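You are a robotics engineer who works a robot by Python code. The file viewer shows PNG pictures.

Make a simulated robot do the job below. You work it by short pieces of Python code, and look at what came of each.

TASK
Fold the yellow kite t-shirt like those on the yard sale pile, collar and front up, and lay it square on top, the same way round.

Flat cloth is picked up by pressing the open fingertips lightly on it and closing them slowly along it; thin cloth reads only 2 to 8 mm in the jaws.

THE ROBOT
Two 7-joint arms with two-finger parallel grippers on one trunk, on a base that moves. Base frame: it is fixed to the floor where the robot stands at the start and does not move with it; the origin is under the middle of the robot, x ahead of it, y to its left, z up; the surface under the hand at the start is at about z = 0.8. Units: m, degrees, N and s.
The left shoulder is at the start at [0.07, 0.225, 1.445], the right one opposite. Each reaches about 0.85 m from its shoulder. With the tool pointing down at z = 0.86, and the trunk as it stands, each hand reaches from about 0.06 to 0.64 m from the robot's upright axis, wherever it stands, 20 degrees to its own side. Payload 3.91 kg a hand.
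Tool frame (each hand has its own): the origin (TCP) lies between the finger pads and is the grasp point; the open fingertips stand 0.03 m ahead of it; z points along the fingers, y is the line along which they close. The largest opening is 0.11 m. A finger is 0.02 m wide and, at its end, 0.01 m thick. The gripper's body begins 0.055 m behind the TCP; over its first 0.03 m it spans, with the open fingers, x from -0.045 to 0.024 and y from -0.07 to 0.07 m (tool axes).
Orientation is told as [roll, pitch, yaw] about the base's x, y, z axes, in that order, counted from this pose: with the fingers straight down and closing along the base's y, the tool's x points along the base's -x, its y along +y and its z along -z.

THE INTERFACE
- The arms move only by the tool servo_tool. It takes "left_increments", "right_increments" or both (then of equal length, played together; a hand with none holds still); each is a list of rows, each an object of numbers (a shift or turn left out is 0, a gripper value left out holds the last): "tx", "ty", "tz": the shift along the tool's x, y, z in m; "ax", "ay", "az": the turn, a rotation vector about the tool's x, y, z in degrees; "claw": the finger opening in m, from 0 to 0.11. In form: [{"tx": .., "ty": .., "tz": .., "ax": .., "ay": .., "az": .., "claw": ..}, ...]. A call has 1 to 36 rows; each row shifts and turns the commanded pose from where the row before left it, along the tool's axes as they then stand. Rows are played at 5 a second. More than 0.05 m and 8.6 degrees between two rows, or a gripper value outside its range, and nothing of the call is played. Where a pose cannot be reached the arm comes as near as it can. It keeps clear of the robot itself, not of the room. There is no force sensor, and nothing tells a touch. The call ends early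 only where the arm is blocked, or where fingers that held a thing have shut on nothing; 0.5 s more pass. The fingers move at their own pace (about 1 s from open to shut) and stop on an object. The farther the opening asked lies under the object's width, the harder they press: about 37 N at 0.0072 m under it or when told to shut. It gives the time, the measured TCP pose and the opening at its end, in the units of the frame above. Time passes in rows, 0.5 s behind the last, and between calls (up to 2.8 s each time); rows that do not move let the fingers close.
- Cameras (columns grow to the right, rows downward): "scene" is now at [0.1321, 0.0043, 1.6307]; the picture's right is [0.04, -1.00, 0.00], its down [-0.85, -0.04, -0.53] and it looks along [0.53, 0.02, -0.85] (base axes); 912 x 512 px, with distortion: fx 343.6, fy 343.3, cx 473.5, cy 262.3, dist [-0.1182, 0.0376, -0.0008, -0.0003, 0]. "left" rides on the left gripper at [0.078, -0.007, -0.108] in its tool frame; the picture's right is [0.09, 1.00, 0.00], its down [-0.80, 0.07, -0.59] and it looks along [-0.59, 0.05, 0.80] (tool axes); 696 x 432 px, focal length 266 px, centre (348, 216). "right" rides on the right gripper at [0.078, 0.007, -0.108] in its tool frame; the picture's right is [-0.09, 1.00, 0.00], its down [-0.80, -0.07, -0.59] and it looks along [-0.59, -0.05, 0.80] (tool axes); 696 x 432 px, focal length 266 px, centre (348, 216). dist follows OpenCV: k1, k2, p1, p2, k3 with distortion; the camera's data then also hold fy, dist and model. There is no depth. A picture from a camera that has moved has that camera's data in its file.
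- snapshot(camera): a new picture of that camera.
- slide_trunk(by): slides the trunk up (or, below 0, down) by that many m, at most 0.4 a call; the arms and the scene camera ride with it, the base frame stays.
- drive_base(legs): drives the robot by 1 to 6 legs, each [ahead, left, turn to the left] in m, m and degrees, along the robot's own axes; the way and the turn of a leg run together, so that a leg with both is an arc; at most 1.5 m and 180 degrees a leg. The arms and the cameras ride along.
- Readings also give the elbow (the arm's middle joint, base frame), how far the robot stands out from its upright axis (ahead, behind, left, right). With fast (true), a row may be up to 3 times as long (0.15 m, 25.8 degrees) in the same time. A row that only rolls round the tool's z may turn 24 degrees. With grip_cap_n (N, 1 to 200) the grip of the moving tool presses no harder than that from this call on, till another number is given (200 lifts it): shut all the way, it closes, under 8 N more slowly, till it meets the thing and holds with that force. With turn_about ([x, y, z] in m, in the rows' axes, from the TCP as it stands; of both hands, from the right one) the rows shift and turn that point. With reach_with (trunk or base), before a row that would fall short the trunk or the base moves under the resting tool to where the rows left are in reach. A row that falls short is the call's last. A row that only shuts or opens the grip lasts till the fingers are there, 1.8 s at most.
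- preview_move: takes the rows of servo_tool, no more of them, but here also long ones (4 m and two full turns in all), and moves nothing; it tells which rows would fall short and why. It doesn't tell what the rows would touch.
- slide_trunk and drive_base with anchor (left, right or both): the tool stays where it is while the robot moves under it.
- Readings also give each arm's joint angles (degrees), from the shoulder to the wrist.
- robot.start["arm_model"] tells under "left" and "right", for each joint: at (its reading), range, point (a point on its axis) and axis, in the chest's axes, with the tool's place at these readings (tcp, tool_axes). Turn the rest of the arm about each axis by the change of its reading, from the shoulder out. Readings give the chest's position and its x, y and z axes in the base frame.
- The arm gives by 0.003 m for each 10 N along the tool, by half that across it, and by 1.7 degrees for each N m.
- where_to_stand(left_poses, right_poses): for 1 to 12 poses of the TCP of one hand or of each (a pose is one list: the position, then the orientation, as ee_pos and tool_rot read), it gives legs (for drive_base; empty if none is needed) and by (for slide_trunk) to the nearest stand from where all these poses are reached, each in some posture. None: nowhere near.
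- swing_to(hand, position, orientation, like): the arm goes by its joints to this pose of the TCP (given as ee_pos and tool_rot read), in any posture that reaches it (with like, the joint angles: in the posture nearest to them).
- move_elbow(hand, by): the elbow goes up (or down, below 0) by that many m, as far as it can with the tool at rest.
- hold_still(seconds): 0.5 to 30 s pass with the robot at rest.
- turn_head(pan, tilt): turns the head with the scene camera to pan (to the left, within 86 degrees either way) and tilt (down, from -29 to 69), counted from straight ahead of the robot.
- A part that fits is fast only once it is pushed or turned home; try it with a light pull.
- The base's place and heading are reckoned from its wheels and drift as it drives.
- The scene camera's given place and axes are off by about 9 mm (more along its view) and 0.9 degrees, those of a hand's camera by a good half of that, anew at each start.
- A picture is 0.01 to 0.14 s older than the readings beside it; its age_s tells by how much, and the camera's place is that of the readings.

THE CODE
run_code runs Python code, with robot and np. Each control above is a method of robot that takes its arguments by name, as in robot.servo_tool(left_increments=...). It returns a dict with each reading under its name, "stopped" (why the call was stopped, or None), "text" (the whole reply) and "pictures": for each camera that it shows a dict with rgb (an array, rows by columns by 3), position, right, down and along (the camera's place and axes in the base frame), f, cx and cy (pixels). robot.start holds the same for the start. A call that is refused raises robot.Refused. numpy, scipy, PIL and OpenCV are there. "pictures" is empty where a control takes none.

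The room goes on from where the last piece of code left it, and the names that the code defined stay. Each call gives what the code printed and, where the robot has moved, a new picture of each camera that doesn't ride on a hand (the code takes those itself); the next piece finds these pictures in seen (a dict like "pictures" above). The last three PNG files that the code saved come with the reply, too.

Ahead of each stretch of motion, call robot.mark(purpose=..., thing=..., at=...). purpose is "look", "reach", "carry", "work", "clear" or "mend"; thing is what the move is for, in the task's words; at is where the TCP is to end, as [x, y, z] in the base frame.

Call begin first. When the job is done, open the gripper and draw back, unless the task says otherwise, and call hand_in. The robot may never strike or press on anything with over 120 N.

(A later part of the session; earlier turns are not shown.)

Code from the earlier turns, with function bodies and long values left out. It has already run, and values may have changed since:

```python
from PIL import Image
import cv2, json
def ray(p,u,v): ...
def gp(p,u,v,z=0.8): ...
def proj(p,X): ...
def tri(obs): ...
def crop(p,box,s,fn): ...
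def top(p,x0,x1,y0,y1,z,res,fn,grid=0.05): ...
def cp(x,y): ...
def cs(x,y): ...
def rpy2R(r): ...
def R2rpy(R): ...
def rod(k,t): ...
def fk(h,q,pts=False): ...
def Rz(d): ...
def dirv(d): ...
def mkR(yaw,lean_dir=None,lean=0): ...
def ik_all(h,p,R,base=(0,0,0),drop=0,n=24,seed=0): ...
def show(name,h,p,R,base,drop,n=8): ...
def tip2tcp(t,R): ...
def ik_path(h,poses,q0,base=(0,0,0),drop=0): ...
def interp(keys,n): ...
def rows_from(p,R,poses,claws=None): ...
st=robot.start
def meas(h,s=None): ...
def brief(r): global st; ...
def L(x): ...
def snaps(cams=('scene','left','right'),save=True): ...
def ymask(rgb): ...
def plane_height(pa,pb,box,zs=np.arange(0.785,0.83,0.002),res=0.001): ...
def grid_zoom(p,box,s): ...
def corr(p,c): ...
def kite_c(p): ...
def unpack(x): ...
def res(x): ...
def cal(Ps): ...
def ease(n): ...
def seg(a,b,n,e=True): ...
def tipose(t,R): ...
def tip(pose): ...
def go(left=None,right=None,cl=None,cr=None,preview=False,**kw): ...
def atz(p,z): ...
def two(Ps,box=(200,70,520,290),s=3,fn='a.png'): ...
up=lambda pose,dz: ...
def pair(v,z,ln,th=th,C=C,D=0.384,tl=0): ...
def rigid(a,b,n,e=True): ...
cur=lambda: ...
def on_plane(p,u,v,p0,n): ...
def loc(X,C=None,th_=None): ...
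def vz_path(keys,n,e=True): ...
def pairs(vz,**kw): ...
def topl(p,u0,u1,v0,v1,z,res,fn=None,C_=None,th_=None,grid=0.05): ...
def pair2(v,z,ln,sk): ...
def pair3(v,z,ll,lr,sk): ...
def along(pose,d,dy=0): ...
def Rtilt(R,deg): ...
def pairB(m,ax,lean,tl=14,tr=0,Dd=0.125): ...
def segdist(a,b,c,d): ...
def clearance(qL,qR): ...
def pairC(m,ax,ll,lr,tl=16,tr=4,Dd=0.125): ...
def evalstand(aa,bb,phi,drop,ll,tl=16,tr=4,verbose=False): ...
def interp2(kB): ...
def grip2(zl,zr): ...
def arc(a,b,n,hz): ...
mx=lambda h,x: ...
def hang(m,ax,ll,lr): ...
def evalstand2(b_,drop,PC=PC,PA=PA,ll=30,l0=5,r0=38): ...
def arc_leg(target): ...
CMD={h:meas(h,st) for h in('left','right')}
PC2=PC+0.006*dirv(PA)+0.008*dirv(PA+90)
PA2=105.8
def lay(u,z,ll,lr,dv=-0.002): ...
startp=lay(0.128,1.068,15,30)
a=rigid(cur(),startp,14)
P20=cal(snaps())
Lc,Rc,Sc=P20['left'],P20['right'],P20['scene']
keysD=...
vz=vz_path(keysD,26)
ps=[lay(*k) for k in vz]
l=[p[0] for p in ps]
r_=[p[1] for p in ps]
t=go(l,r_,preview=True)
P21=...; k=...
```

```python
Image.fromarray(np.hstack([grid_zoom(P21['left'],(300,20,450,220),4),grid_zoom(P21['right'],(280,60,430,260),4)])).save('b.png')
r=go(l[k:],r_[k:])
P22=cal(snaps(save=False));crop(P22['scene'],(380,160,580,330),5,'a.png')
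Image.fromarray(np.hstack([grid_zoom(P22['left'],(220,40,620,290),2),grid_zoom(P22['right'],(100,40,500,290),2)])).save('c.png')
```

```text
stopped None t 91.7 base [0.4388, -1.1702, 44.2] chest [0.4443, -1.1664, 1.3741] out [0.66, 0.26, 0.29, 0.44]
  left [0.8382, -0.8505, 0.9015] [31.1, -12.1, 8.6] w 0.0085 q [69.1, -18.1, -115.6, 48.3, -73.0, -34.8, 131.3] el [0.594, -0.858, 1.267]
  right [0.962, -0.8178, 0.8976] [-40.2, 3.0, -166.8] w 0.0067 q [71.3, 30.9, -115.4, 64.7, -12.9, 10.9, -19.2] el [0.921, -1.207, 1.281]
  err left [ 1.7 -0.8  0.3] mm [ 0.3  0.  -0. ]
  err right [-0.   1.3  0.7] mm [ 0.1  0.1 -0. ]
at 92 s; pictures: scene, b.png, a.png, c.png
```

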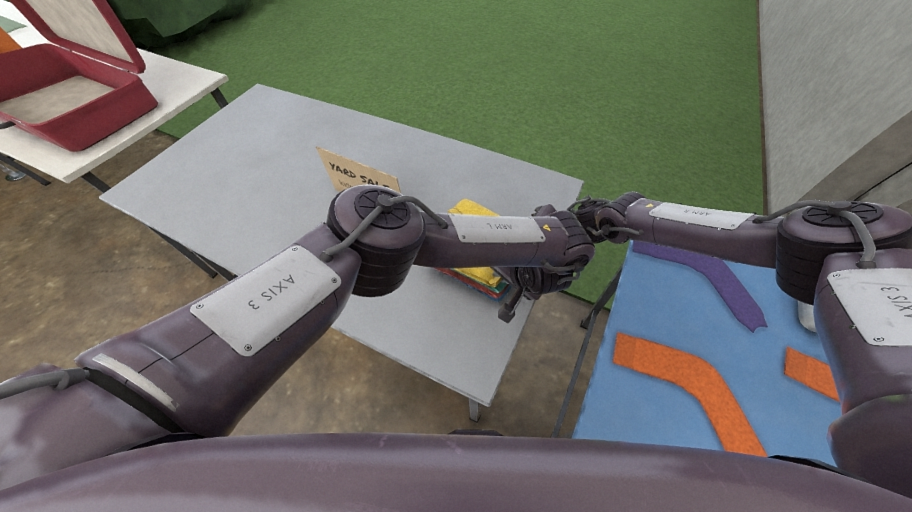

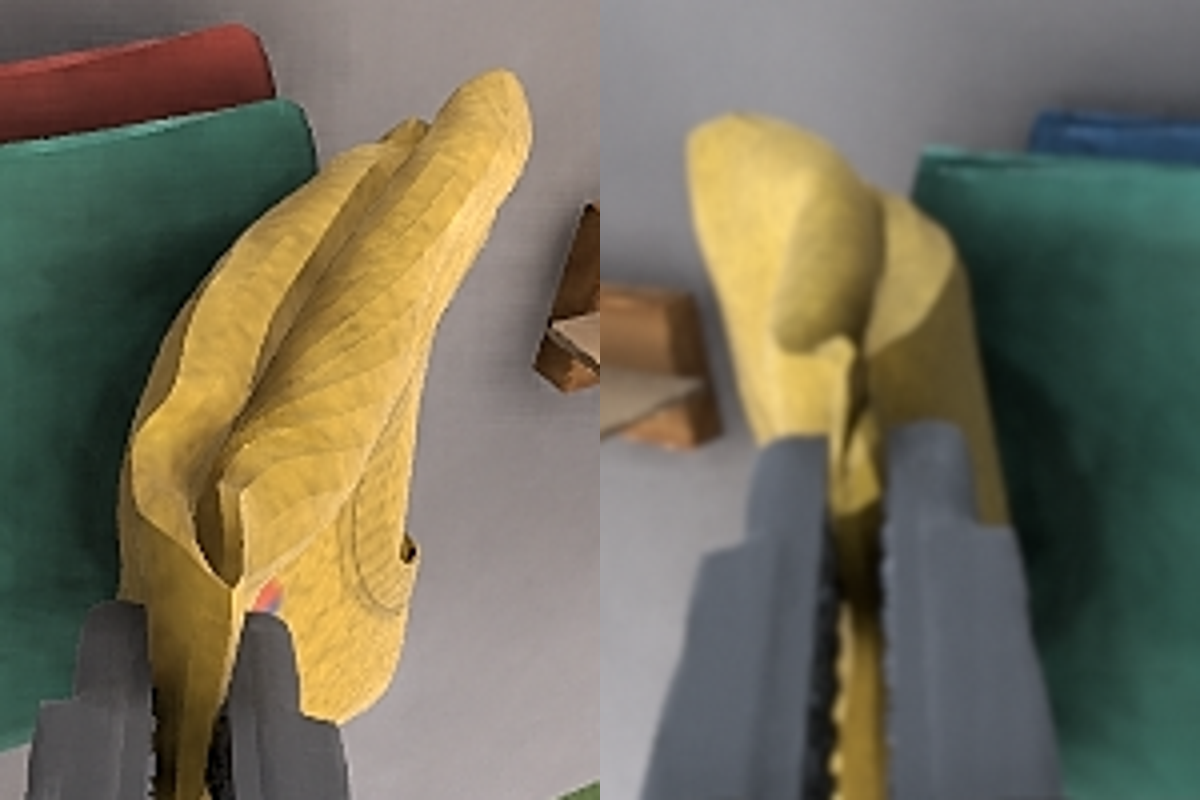

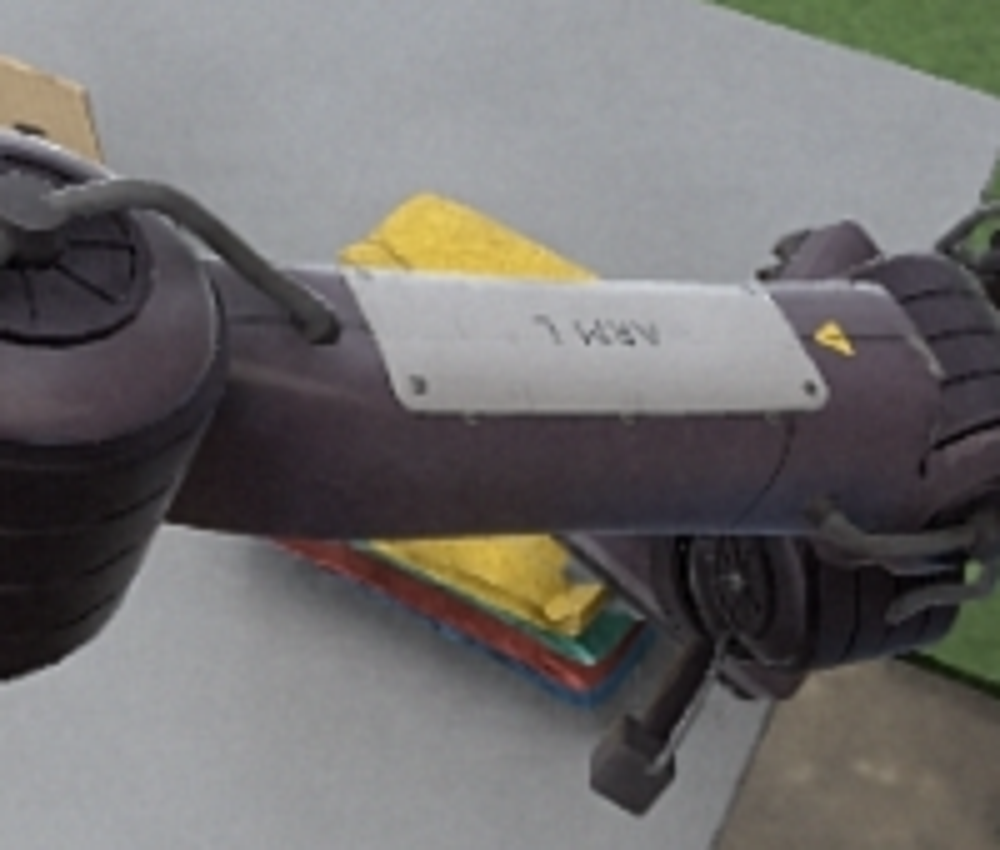

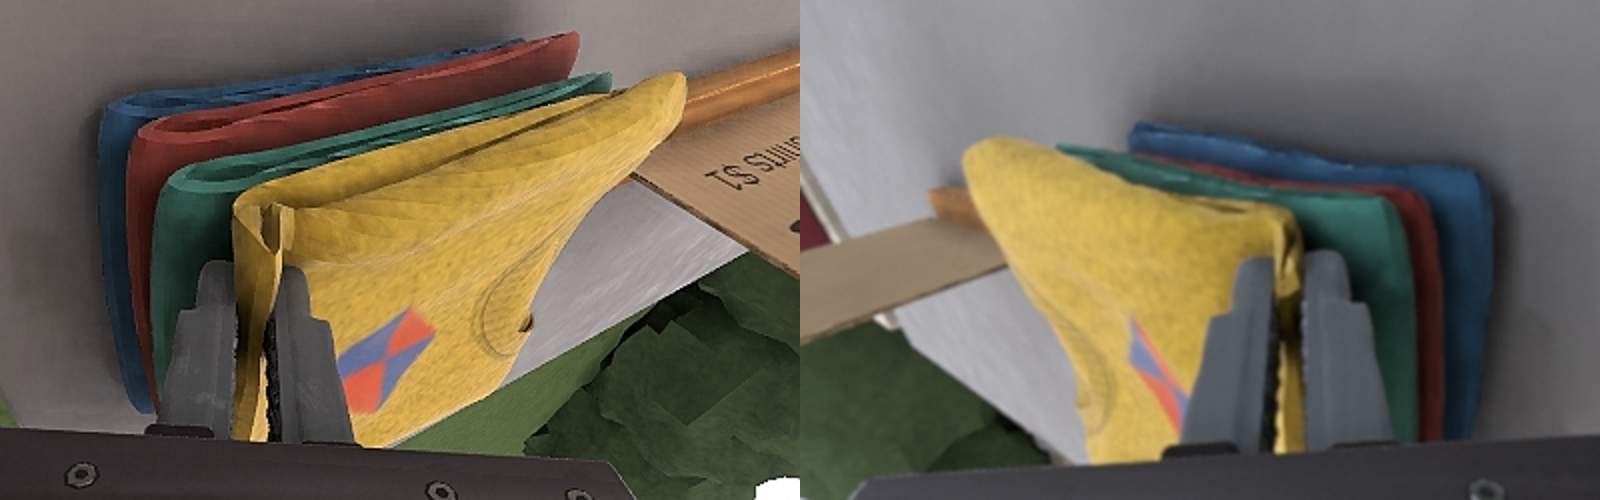

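```python
Lc,Rc,Sc=P22['left'],P22['right'],P22['scene']
for nm,ob in dict(shF=[(Sc,464.5,199),(Rc,190,110)],colF=[(Sc,448,211.3),(Lc,486,202)],crN=[(Sc,494.5,286),(Lc,339,137)],tealN=[(Sc,497,292.5),(Lc,302,133)]).items():
    X,e=tri(ob);print(nm,loc(X,PC2,PA2),np.round(e,4))
for z in (0.86,0.87,0.88): print(z,'near shoulder',loc(gp(Lc,560,79,z),PC2,PA2),'hem',loc(gp(Lc,527,87,z-0.015),PC2,PA2))
Image.fromarray(np.hstack([topl(P22[c],-0.15,0.15,-0.13,0.13,0.872,0.0005,None,PC2,PA2) for c in('scene','left','right')])).save('c.png')
```

```text
shF [ 0.106  -0.0968  0.8772] [0.0003 0.0003]
colF [ 0.1196 -0.0429  0.8768] [0.0026 0.0026]
crN [-0.0805  0.0841  0.8665] [0.0021 0.0021]
tealN [-0.0928  0.0843  0.8504] [0.0024 0.0024]
0.86 near shoulder [0.1411 0.0841 0.86  ] hem [0.1261 0.073  0.845 ]
0.87 near shoulder [0.1162 0.0915 0.87  ] hem [0.1054 0.0804 0.855 ]
0.88 near shoulder [0.0914 0.0989 0.88  ] hem [0.0846 0.0878 0.865 ]
at 92 s; pictures: c.png
```

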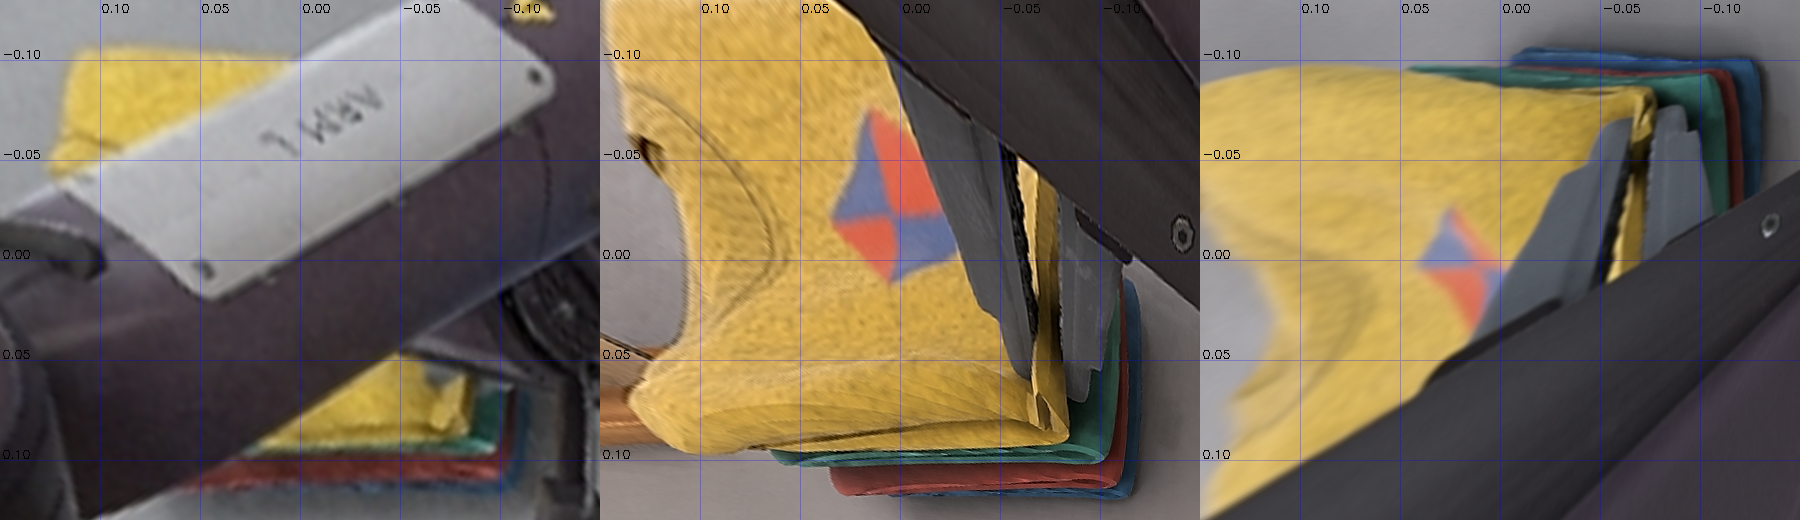

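```python
seq=[(-0.077,0.875),(-0.079,0.877),(-0.083,0.882),(-0.090,0.889),(-0.098,0.897),(-0.106,0.906),(-0.111,0.918),(-0.113,0.935),(-0.112,0.952),(-0.11,0.962)]
ll=[30]*5+[29,27,24,21,19];lr=[40]*6+[38,35,32,30]
ps=[lay(u,z,a,b) for (u,z),a,b in zip(seq,ll,lr)];l=[p[0] for p in ps];r_=[p[1] for p in ps]
cw=[0.018,0.026,0.032,0.032,0.032,0.032,0.032,0.04,0.05,0.06]
t=go(l,r_,preview=True)
if 'short' not in t:
    robot.mark(purpose='clear',thing='folded yellow kite t-shirt, let go on the pile',at=L(l[-1][0]))
    r=go(l,r_,cw,cw)
    P23=cal(snaps(save=False));crop(P23['scene'],(380,160,580,330),5,'a.png')
    Image.fromarray(np.hstack([grid_zoom(P23['left'],(220,20,620,290),2),grid_zoom(P23['right'],(100,20,500,290),2)])).save('c.png')
```

```text
PREVIEW every row is in reach
stopped None t 96.4 base [0.4388, -1.1703, 44.2] chest [0.4444, -1.1666, 1.373] out [0.66, 0.26, 0.28, 0.48]
  left [0.8442, -0.8762, 0.9905] [19.8, -13.1, 11.1] w 0.0595 q [29.9, -6.8, -45.5, 77.8, -48.2, -97.6, 61.5] el [0.481, -0.884, 1.124]
  right [0.9694, -0.8456, 0.9866] [-30.0, 3.5, -166.4] w 0.0596 q [87.6, 37.6, -117.1, 80.8, -31.4, 6.4, -13.6] el [0.941, -1.23, 1.354]
  err left [-0.1  1.4 -0. ] mm [0.2 0.2 0. ]
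  err right [-0.7  2.1 -0.3] mm [-0.1 -0.  -0.2]
at 96 s; pictures: scene, a.png, c.png
```

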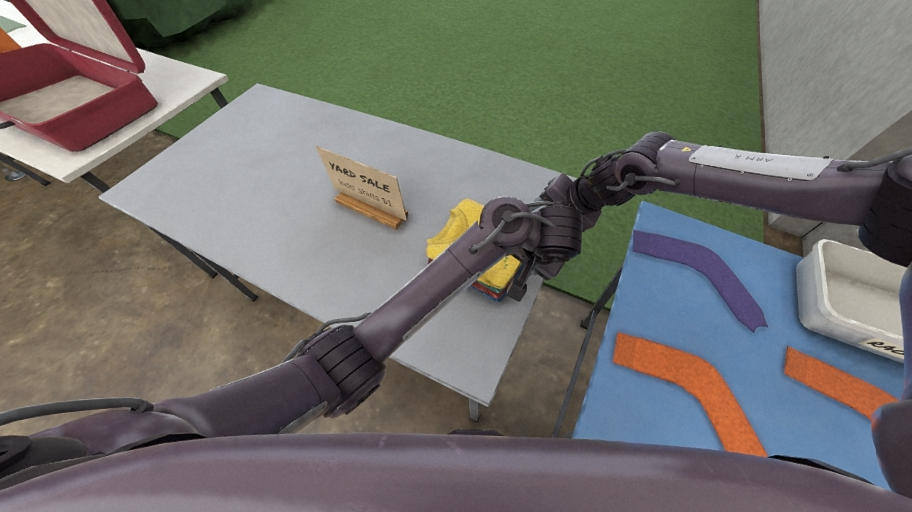

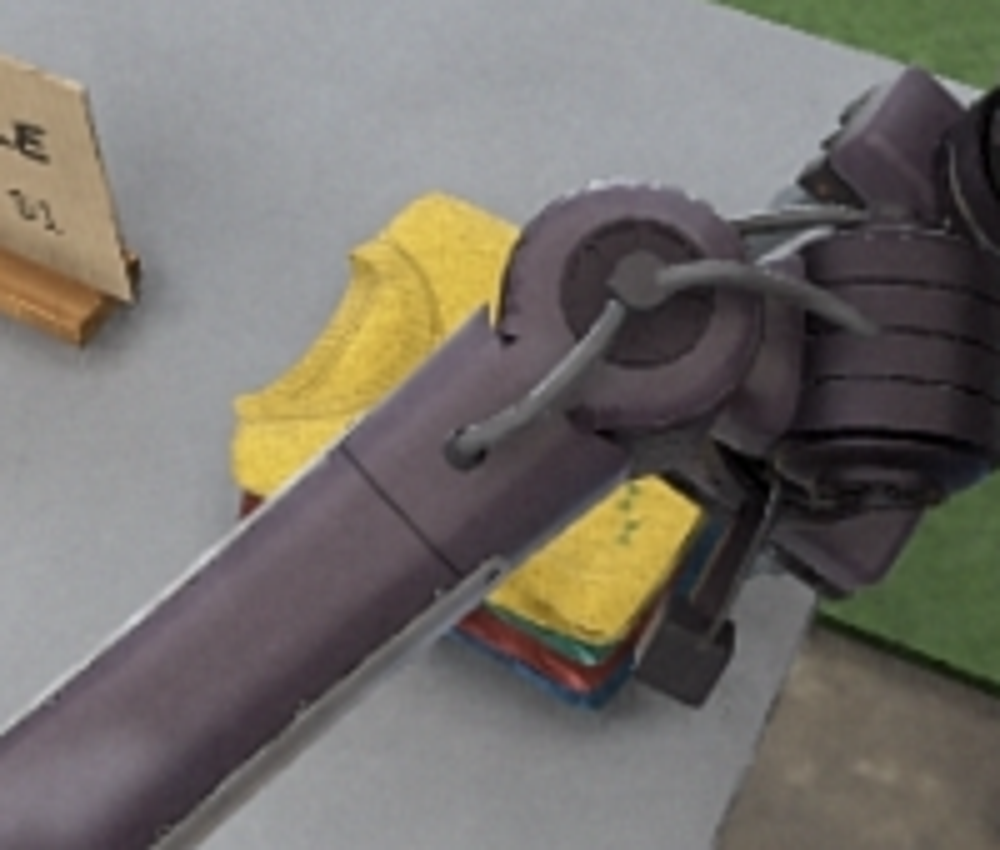

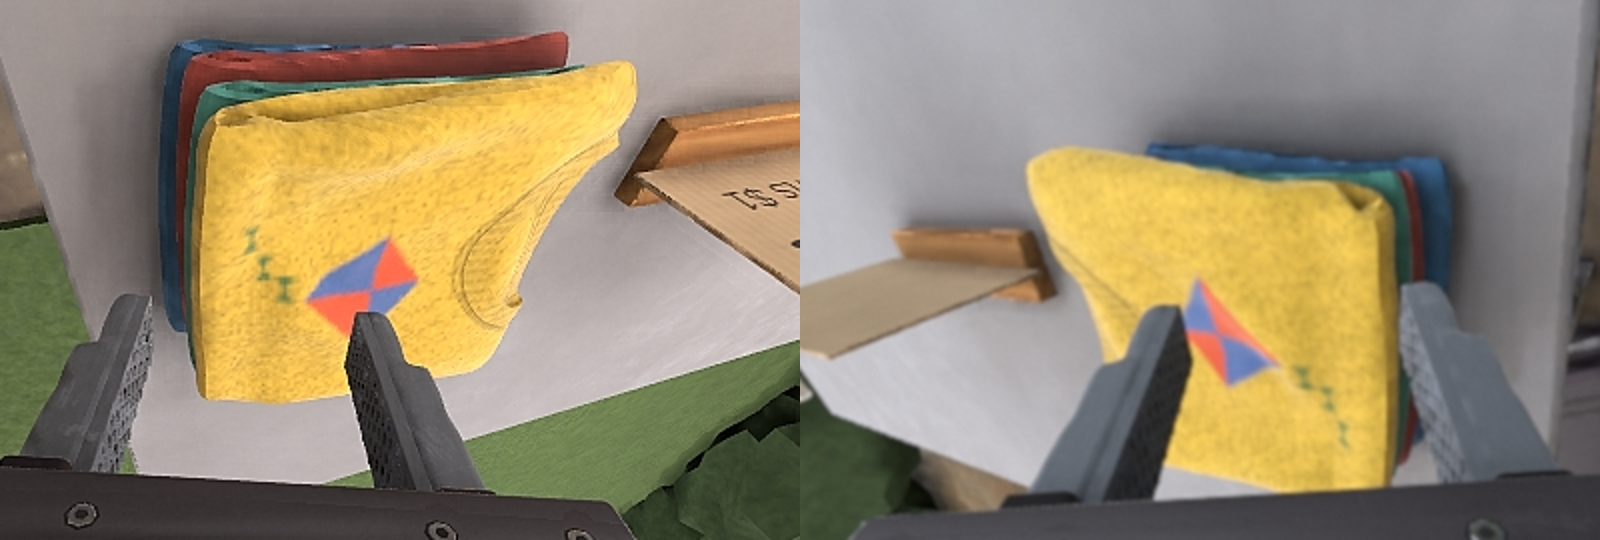

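```python
bx,by,bh=st['robot x, y, heading']
W=lambda x,y,z:np.array([bx,by,0])+Rz(bh)@[x,y,z]
eL=(W(0.40,0.20,1.05),mkR(15,195,8));eR=(W(0.47,-0.29,1.05),mkR(-166,-74,15))
l=seg(CMD['left'],eL,11);r_=seg(CMD['right'],eR,11)
print(mx('left',l),mx('right',r_))
t=go(l,r_,preview=True)
if 'short' not in t:
    robot.mark(purpose='clear',thing='hands away from the pile',at=L(eL[0]))
    r=go(l,r_,[0.11]*11,[0.11]*11)
    P24=cal(snaps(save=False));crop(P24['scene'],(390,170,570,320),6,'a.png')
    A_=topl(P20['scene'],-0.15,0.15,-0.13,0.13,0.85,0.0005,None,PC2,PA2);B_=topl(P24['scene'],-0.15,0.15,-0.13,0.13,0.872,0.0005,None,PC2,PA2)
    Image.fromarray(np.hstack([A_,B_])).save('c.png')
    Image.fromarray(np.hstack([P24['left']['rgb'],P24['right']['rgb']])).save('b.png')
```

```text
(np.float64(0.03611856734521362), np.float64(2.436120416136324)) (np.float64(0.02603505007104559), np.float64(1.907860627887977))
PREVIEW left hand would fall short: row 5, 6, 7, 8, 9, 10, 11 (row 5: the arm would meet the robot's body; short by 0.017 m and 1.0 degrees; another posture of the arm reaches the last pose; with reach_with the robot looks for a place from which the rows are in reach)
at 96 s; pictures: scene
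```

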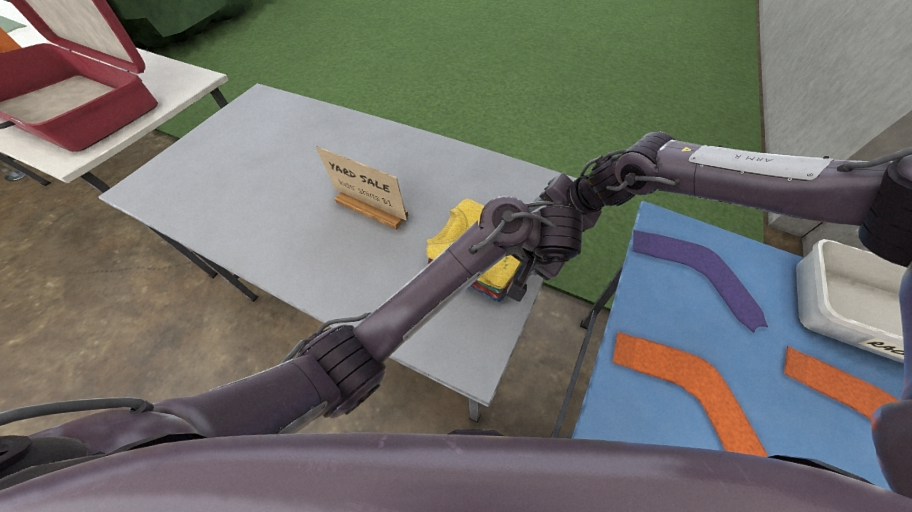

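```python
ok=False
for pos,ld,ln in (((0.42,0.22,1.0),224,30),((0.44,0.22,1.0),224,40),((0.45,0.2,1.0),224,20),((0.47,0.2,1.0),240,35)):
    eL=(W(*pos),mkR(20,ld,ln))
    l=seg(CMD['left'],eL,11);r_=seg(CMD['right'],eR,11)
    t=go(l,r_,preview=True)
    if 'short' not in t: ok=True;break
if ok:
    print(loc(tip(eL),PC2,PA2),min(tip(x)[2] for x in l))
    robot.mark(purpose='clear',thing='hands away from the pile',at=L(eL[0]))
    r=go(l,r_,[0.11]*11,[0.11]*11)
    P24=cal(snaps(save=False));crop(P24['scene'],(390,170,570,320),6,'a.png')
    A_=topl(P20['scene'],-0.15,0.15,-0.13,0.13,0.85,0.0005,None,PC2,PA2);B_=topl(P24['scene'],-0.15,0.15,-0.13,0.13,0.872,0.0005,None,PC2,PA2)
    Image.fromarray(np.hstack([A_,B_])).save('c.png')
    Image.fromarray(np.hstack([P24['left']['rgb'],P24['right']['rgb']])).save('b.png')
```

```text
PREVIEW every row is in reach
[0.1096 0.2592 0.974 ] 0.9634444489350583
stopped None t 99.8 base [0.4388, -1.1703, 44.2] chest [0.4422, -1.1674, 1.3738] out [0.54, 0.26, 0.44, 0.57]
  left [0.5866, -0.7196, 1.0] [13.4, -27.0, 16.5] w 0.1093 q [-12.0, 28.9, -2.3, 125.5, -61.8, -67.8, 57.3] el [0.206, -0.881, 1.113]
  right [0.978, -1.0499, 1.0499] [-15.3, -0.6, -165.9] w 0.11 q [106.7, 66.4, -123.7, 106.4, -56.3, 7.2, -20.4] el [0.928, -1.382, 1.402]
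  err left [0.1 0.2 0. ] mm [ 0.1  0.2 -0.2]
  err right [ 0.1  0.6 -0.1] mm [0.3 0.2 0. ]
at 100 s; pictures: scene, a.png, c.png, b.png
```

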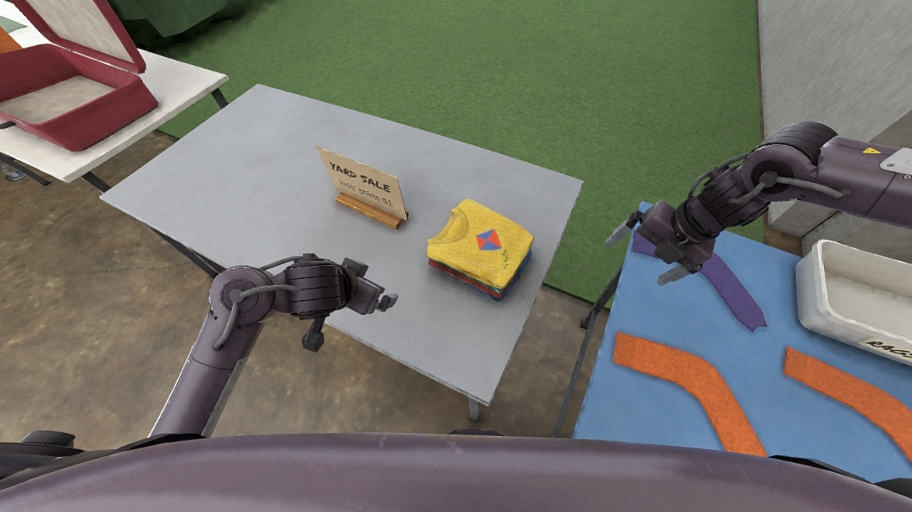

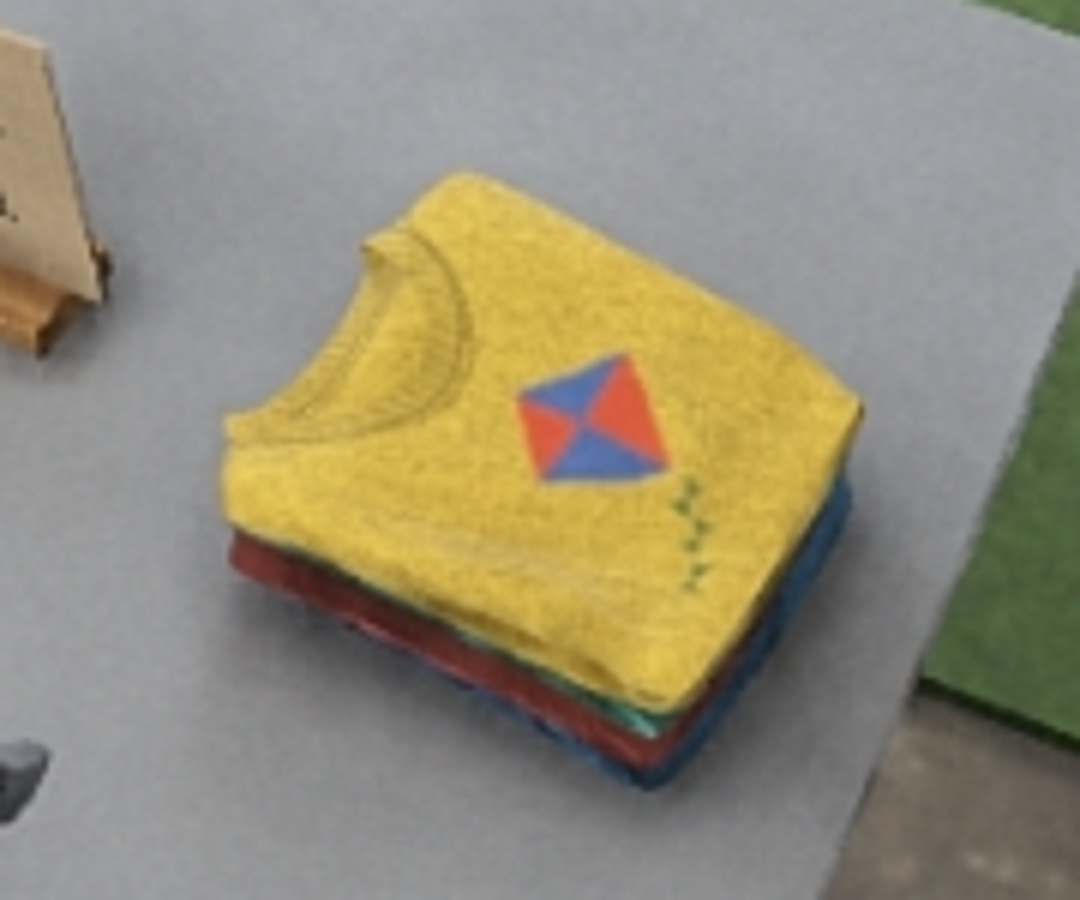

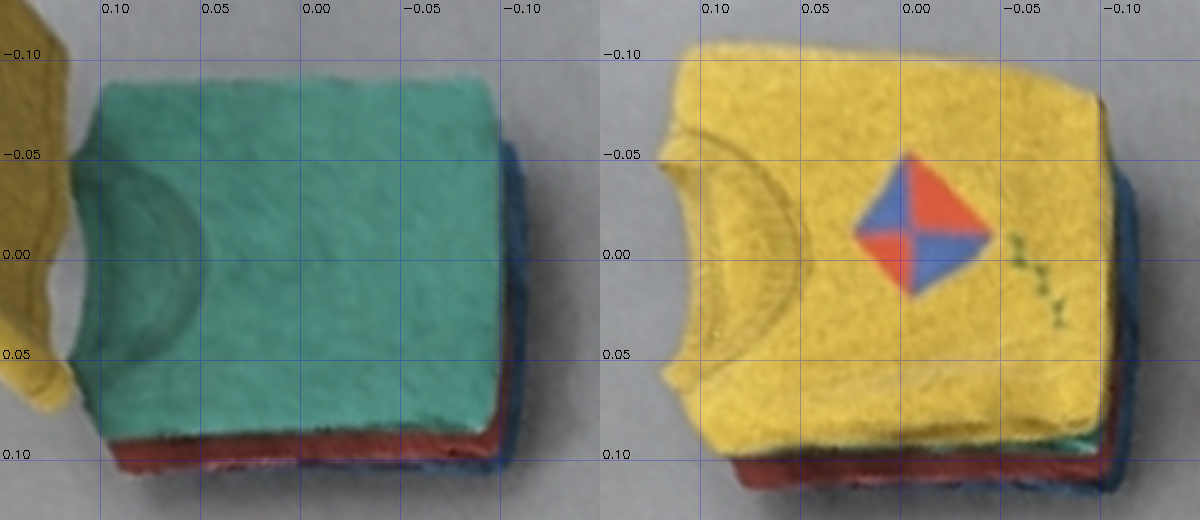

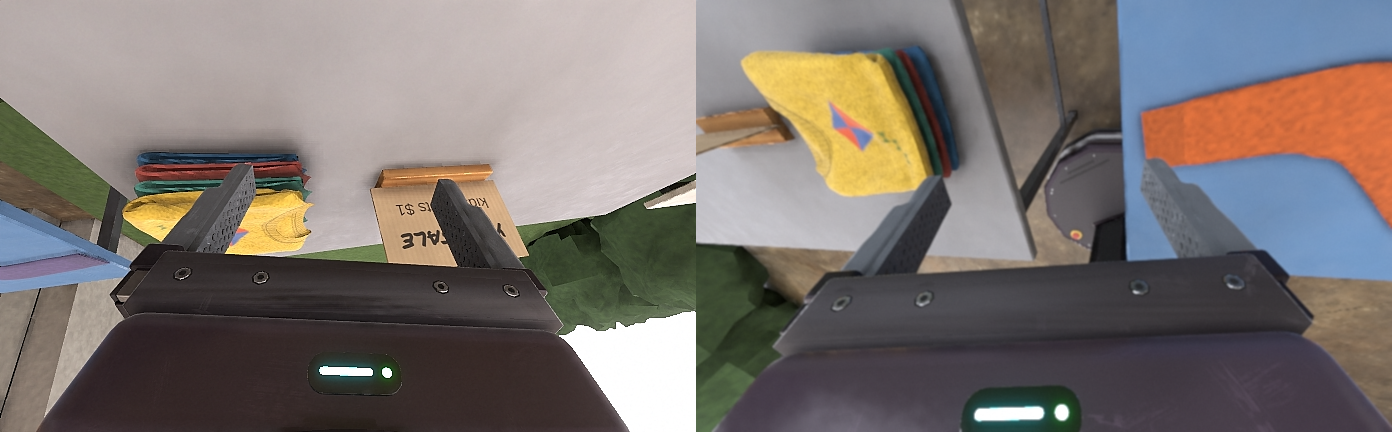

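```python
Image.fromarray(np.hstack([grid_zoom(P24['left'],(110,135,330,265),4),grid_zoom(P24['right'],(30,35,280,210),3)[:520]])).save('b.png')
Sc,Lc,Rc=P24['scene'],P24['left'],P24['right'];L3,R3=P23['left'],P23['right']
cz=lambda x,y:(390+x/6-.5,170+y/6-.5);l3=lambda x,y:(220+x/2-.5,20+y/2-.5);r3=lambda x,y:(100+(x-800)/2-.5,20+y/2-.5)
F=dict(kiteTop=[(Sc,*cz(517,397)),(L3,*l3(418,281))],kiteBot=[(Sc,*cz(668,468)),(L3,*l3(305,301)),(R3,*r3(1282,368))],kiteF=[(Sc,*cz(626,352)),(R3,*r3(1198,277))],kiteN=[(Sc,*cz(542,482)),(L3,*l3(390,236)),(R3,*r3(1229,387))],
 shF=[(Sc,*cz(465,173)),(R3,*r3(1045,152)),(Rc,48,55)],crF=[(Sc,*cz(860,402)),(L3,*l3(205,399)),(R3,*r3(1385,200))],crN=[(Sc,*cz(672,708)),(L3,*l3(215,112))],shN=[(Sc,*cz(226,510)),(L3,*l3(628,63))],colF=[(Sc,*cz(362,245)),(L3,*l3(521,299))],colN=[(Sc,*cz(225,420)),(L3,*l3(618,146))])
for k_,ob in F.items():
    X,e=tri(ob);print(k_,loc(X,PC2,PA2),np.round(e,4))
print('sign/pile pixel change since arrival',np.abs(P24['scene']['rgb'][140:230,310:395].astype(int)-P23['scene']['rgb'][140:230,310:395]).mean())
```

```text
kiteTop [ 0.0211 -0.0089  0.8778] [0.0004 0.0004]
kiteBot [-0.0514 -0.0021  0.888 ] [0.0012 0.0014 0.0003]
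kiteF [-0.0086 -0.0441  0.888 ] [0.0004 0.0004]
kiteN [-0.0081  0.0238  0.8798] [0.0008 0.0008 0.0009]
shF [ 0.1012 -0.1014  0.8754] [0.0018 0.0031 0.0013]
crF [-0.0999 -0.0796  0.875 ] [0.0013 0.0006 0.0008]
crN [-0.1023  0.0924  0.8922] [0.0009 0.0009]
shN [0.0918 0.0964 0.8755] [0.0011 0.0011]
colF [ 0.124  -0.0516  0.8661] [0.0004 0.0004]
colN [0.1184 0.0581 0.8732] [0.0004 0.0004]
sign/pile pixel change since arrival 3.6539433551198255
at 100 s; pictures: b.png
```

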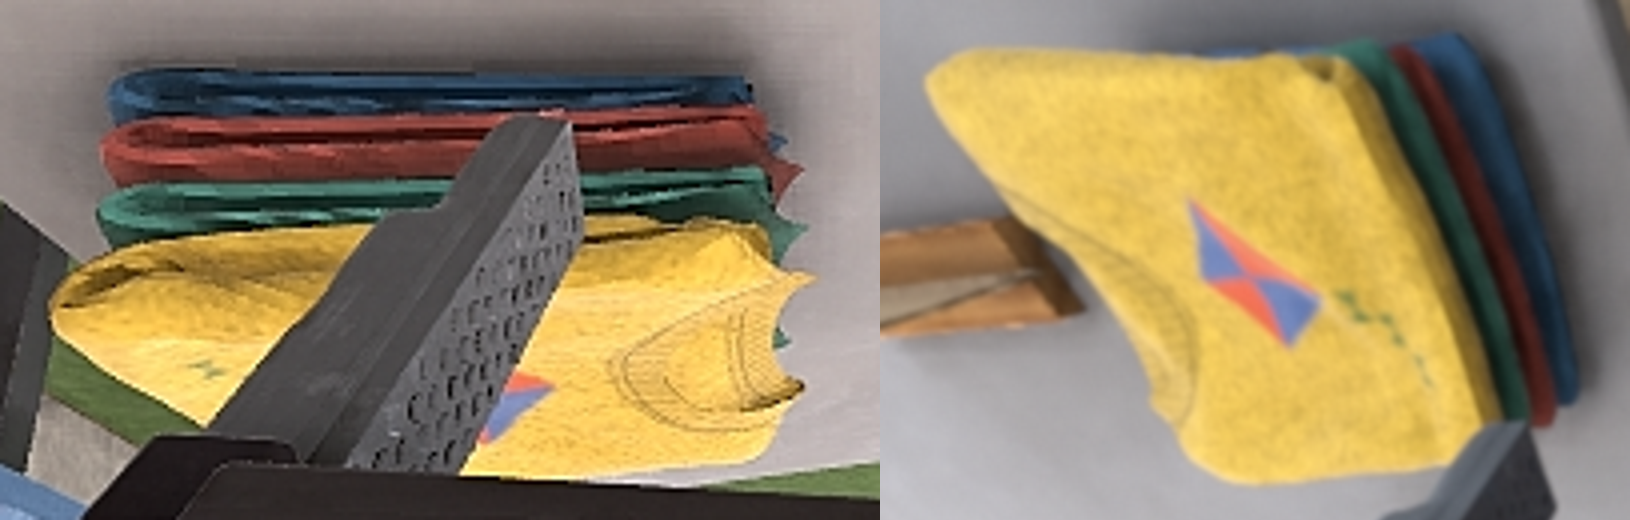

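```python
from scipy.ndimage import gaussian_filter, median_filter
zs=np.arange(0.855,0.915,0.0015);res=0.001
views=[P23['left'],P23['right'],P24['right'],P24['scene']]
sc=[]
for z in zs:
    I=[];M=[]
    for p in views:
        im=topl(p,-0.12,0.14,-0.12,0.12,z,res,None,PC2,PA2,0)
        g=im.astype(np.float32).mean(-1);hsv=cv2.cvtColor(im,cv2.COLOR_RGB2HSV)
        m=cv2.erode(((hsv[...,1]>90)&(hsv[...,2]>90)).astype(np.uint8),np.ones((5,5))).astype(np.float32)
        h=(gaussian_filter(g,1.3)-gaussian_filter(g,4));h=h/np.sqrt(gaussian_filter(h*h,5)+0.5)
        I.append(h*m);M.append(m)
    s=0
    for i,j in((0,1),(0,2),(1,2),(0,3),(1,3),(2,3)): s=s+gaussian_filter(I[i]*I[j],8)
    sc.append(s)
sc=np.array(sc);H=zs[sc.argmax(0)];Q_=sc.max(0)
print('rows v -0.09..0.09, cols u 0.10..-0.10 (mm above the teal top)')
for v in np.arange(-0.09,0.091,0.02):
    print(f'{v:5.2f}',' '.join((f'{(H[int((v+0.12)/res),int((0.14-u)/res)]-0.851)*1000:3.0f}' if Q_[int((v+0.12)/res),int((0.14-u)/res)]>0.7 else '  .') for u in np.arange(0.10,-0.101,-0.02)))
```

```text
rows v -0.09..0.09, cols u 0.10..-0.10 (mm above the teal top)
-0.09   .   .  40  40  40   .   .   .   .   .   .
-0.07   .  38  40  40  40  38  38  37  34  29  29
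-0.05  23  37  38  35  35  37  37  34  32  29  31
-0.03   .  29  37  35   .   .  38  38  31  31  31
-0.01   .  31  32  28  26   .   .  38  35  31  31
 0.01   .  29  29  26  26  28   .  26  32  29  31
 0.03   .  26  29  29  28  28  26  26  28  31  34
 0.05   .  28  31  31  28  26  25  28  31  32  35
 0.07  29   .  35  31  29   .  40  41  32  35  35
 0.09   .   .   .  38  38   .   .   .   .   .   .
at 100 s; pictures: none, as the robot has not moved
```

Request:
hand_in()

```text
Handed in.
```

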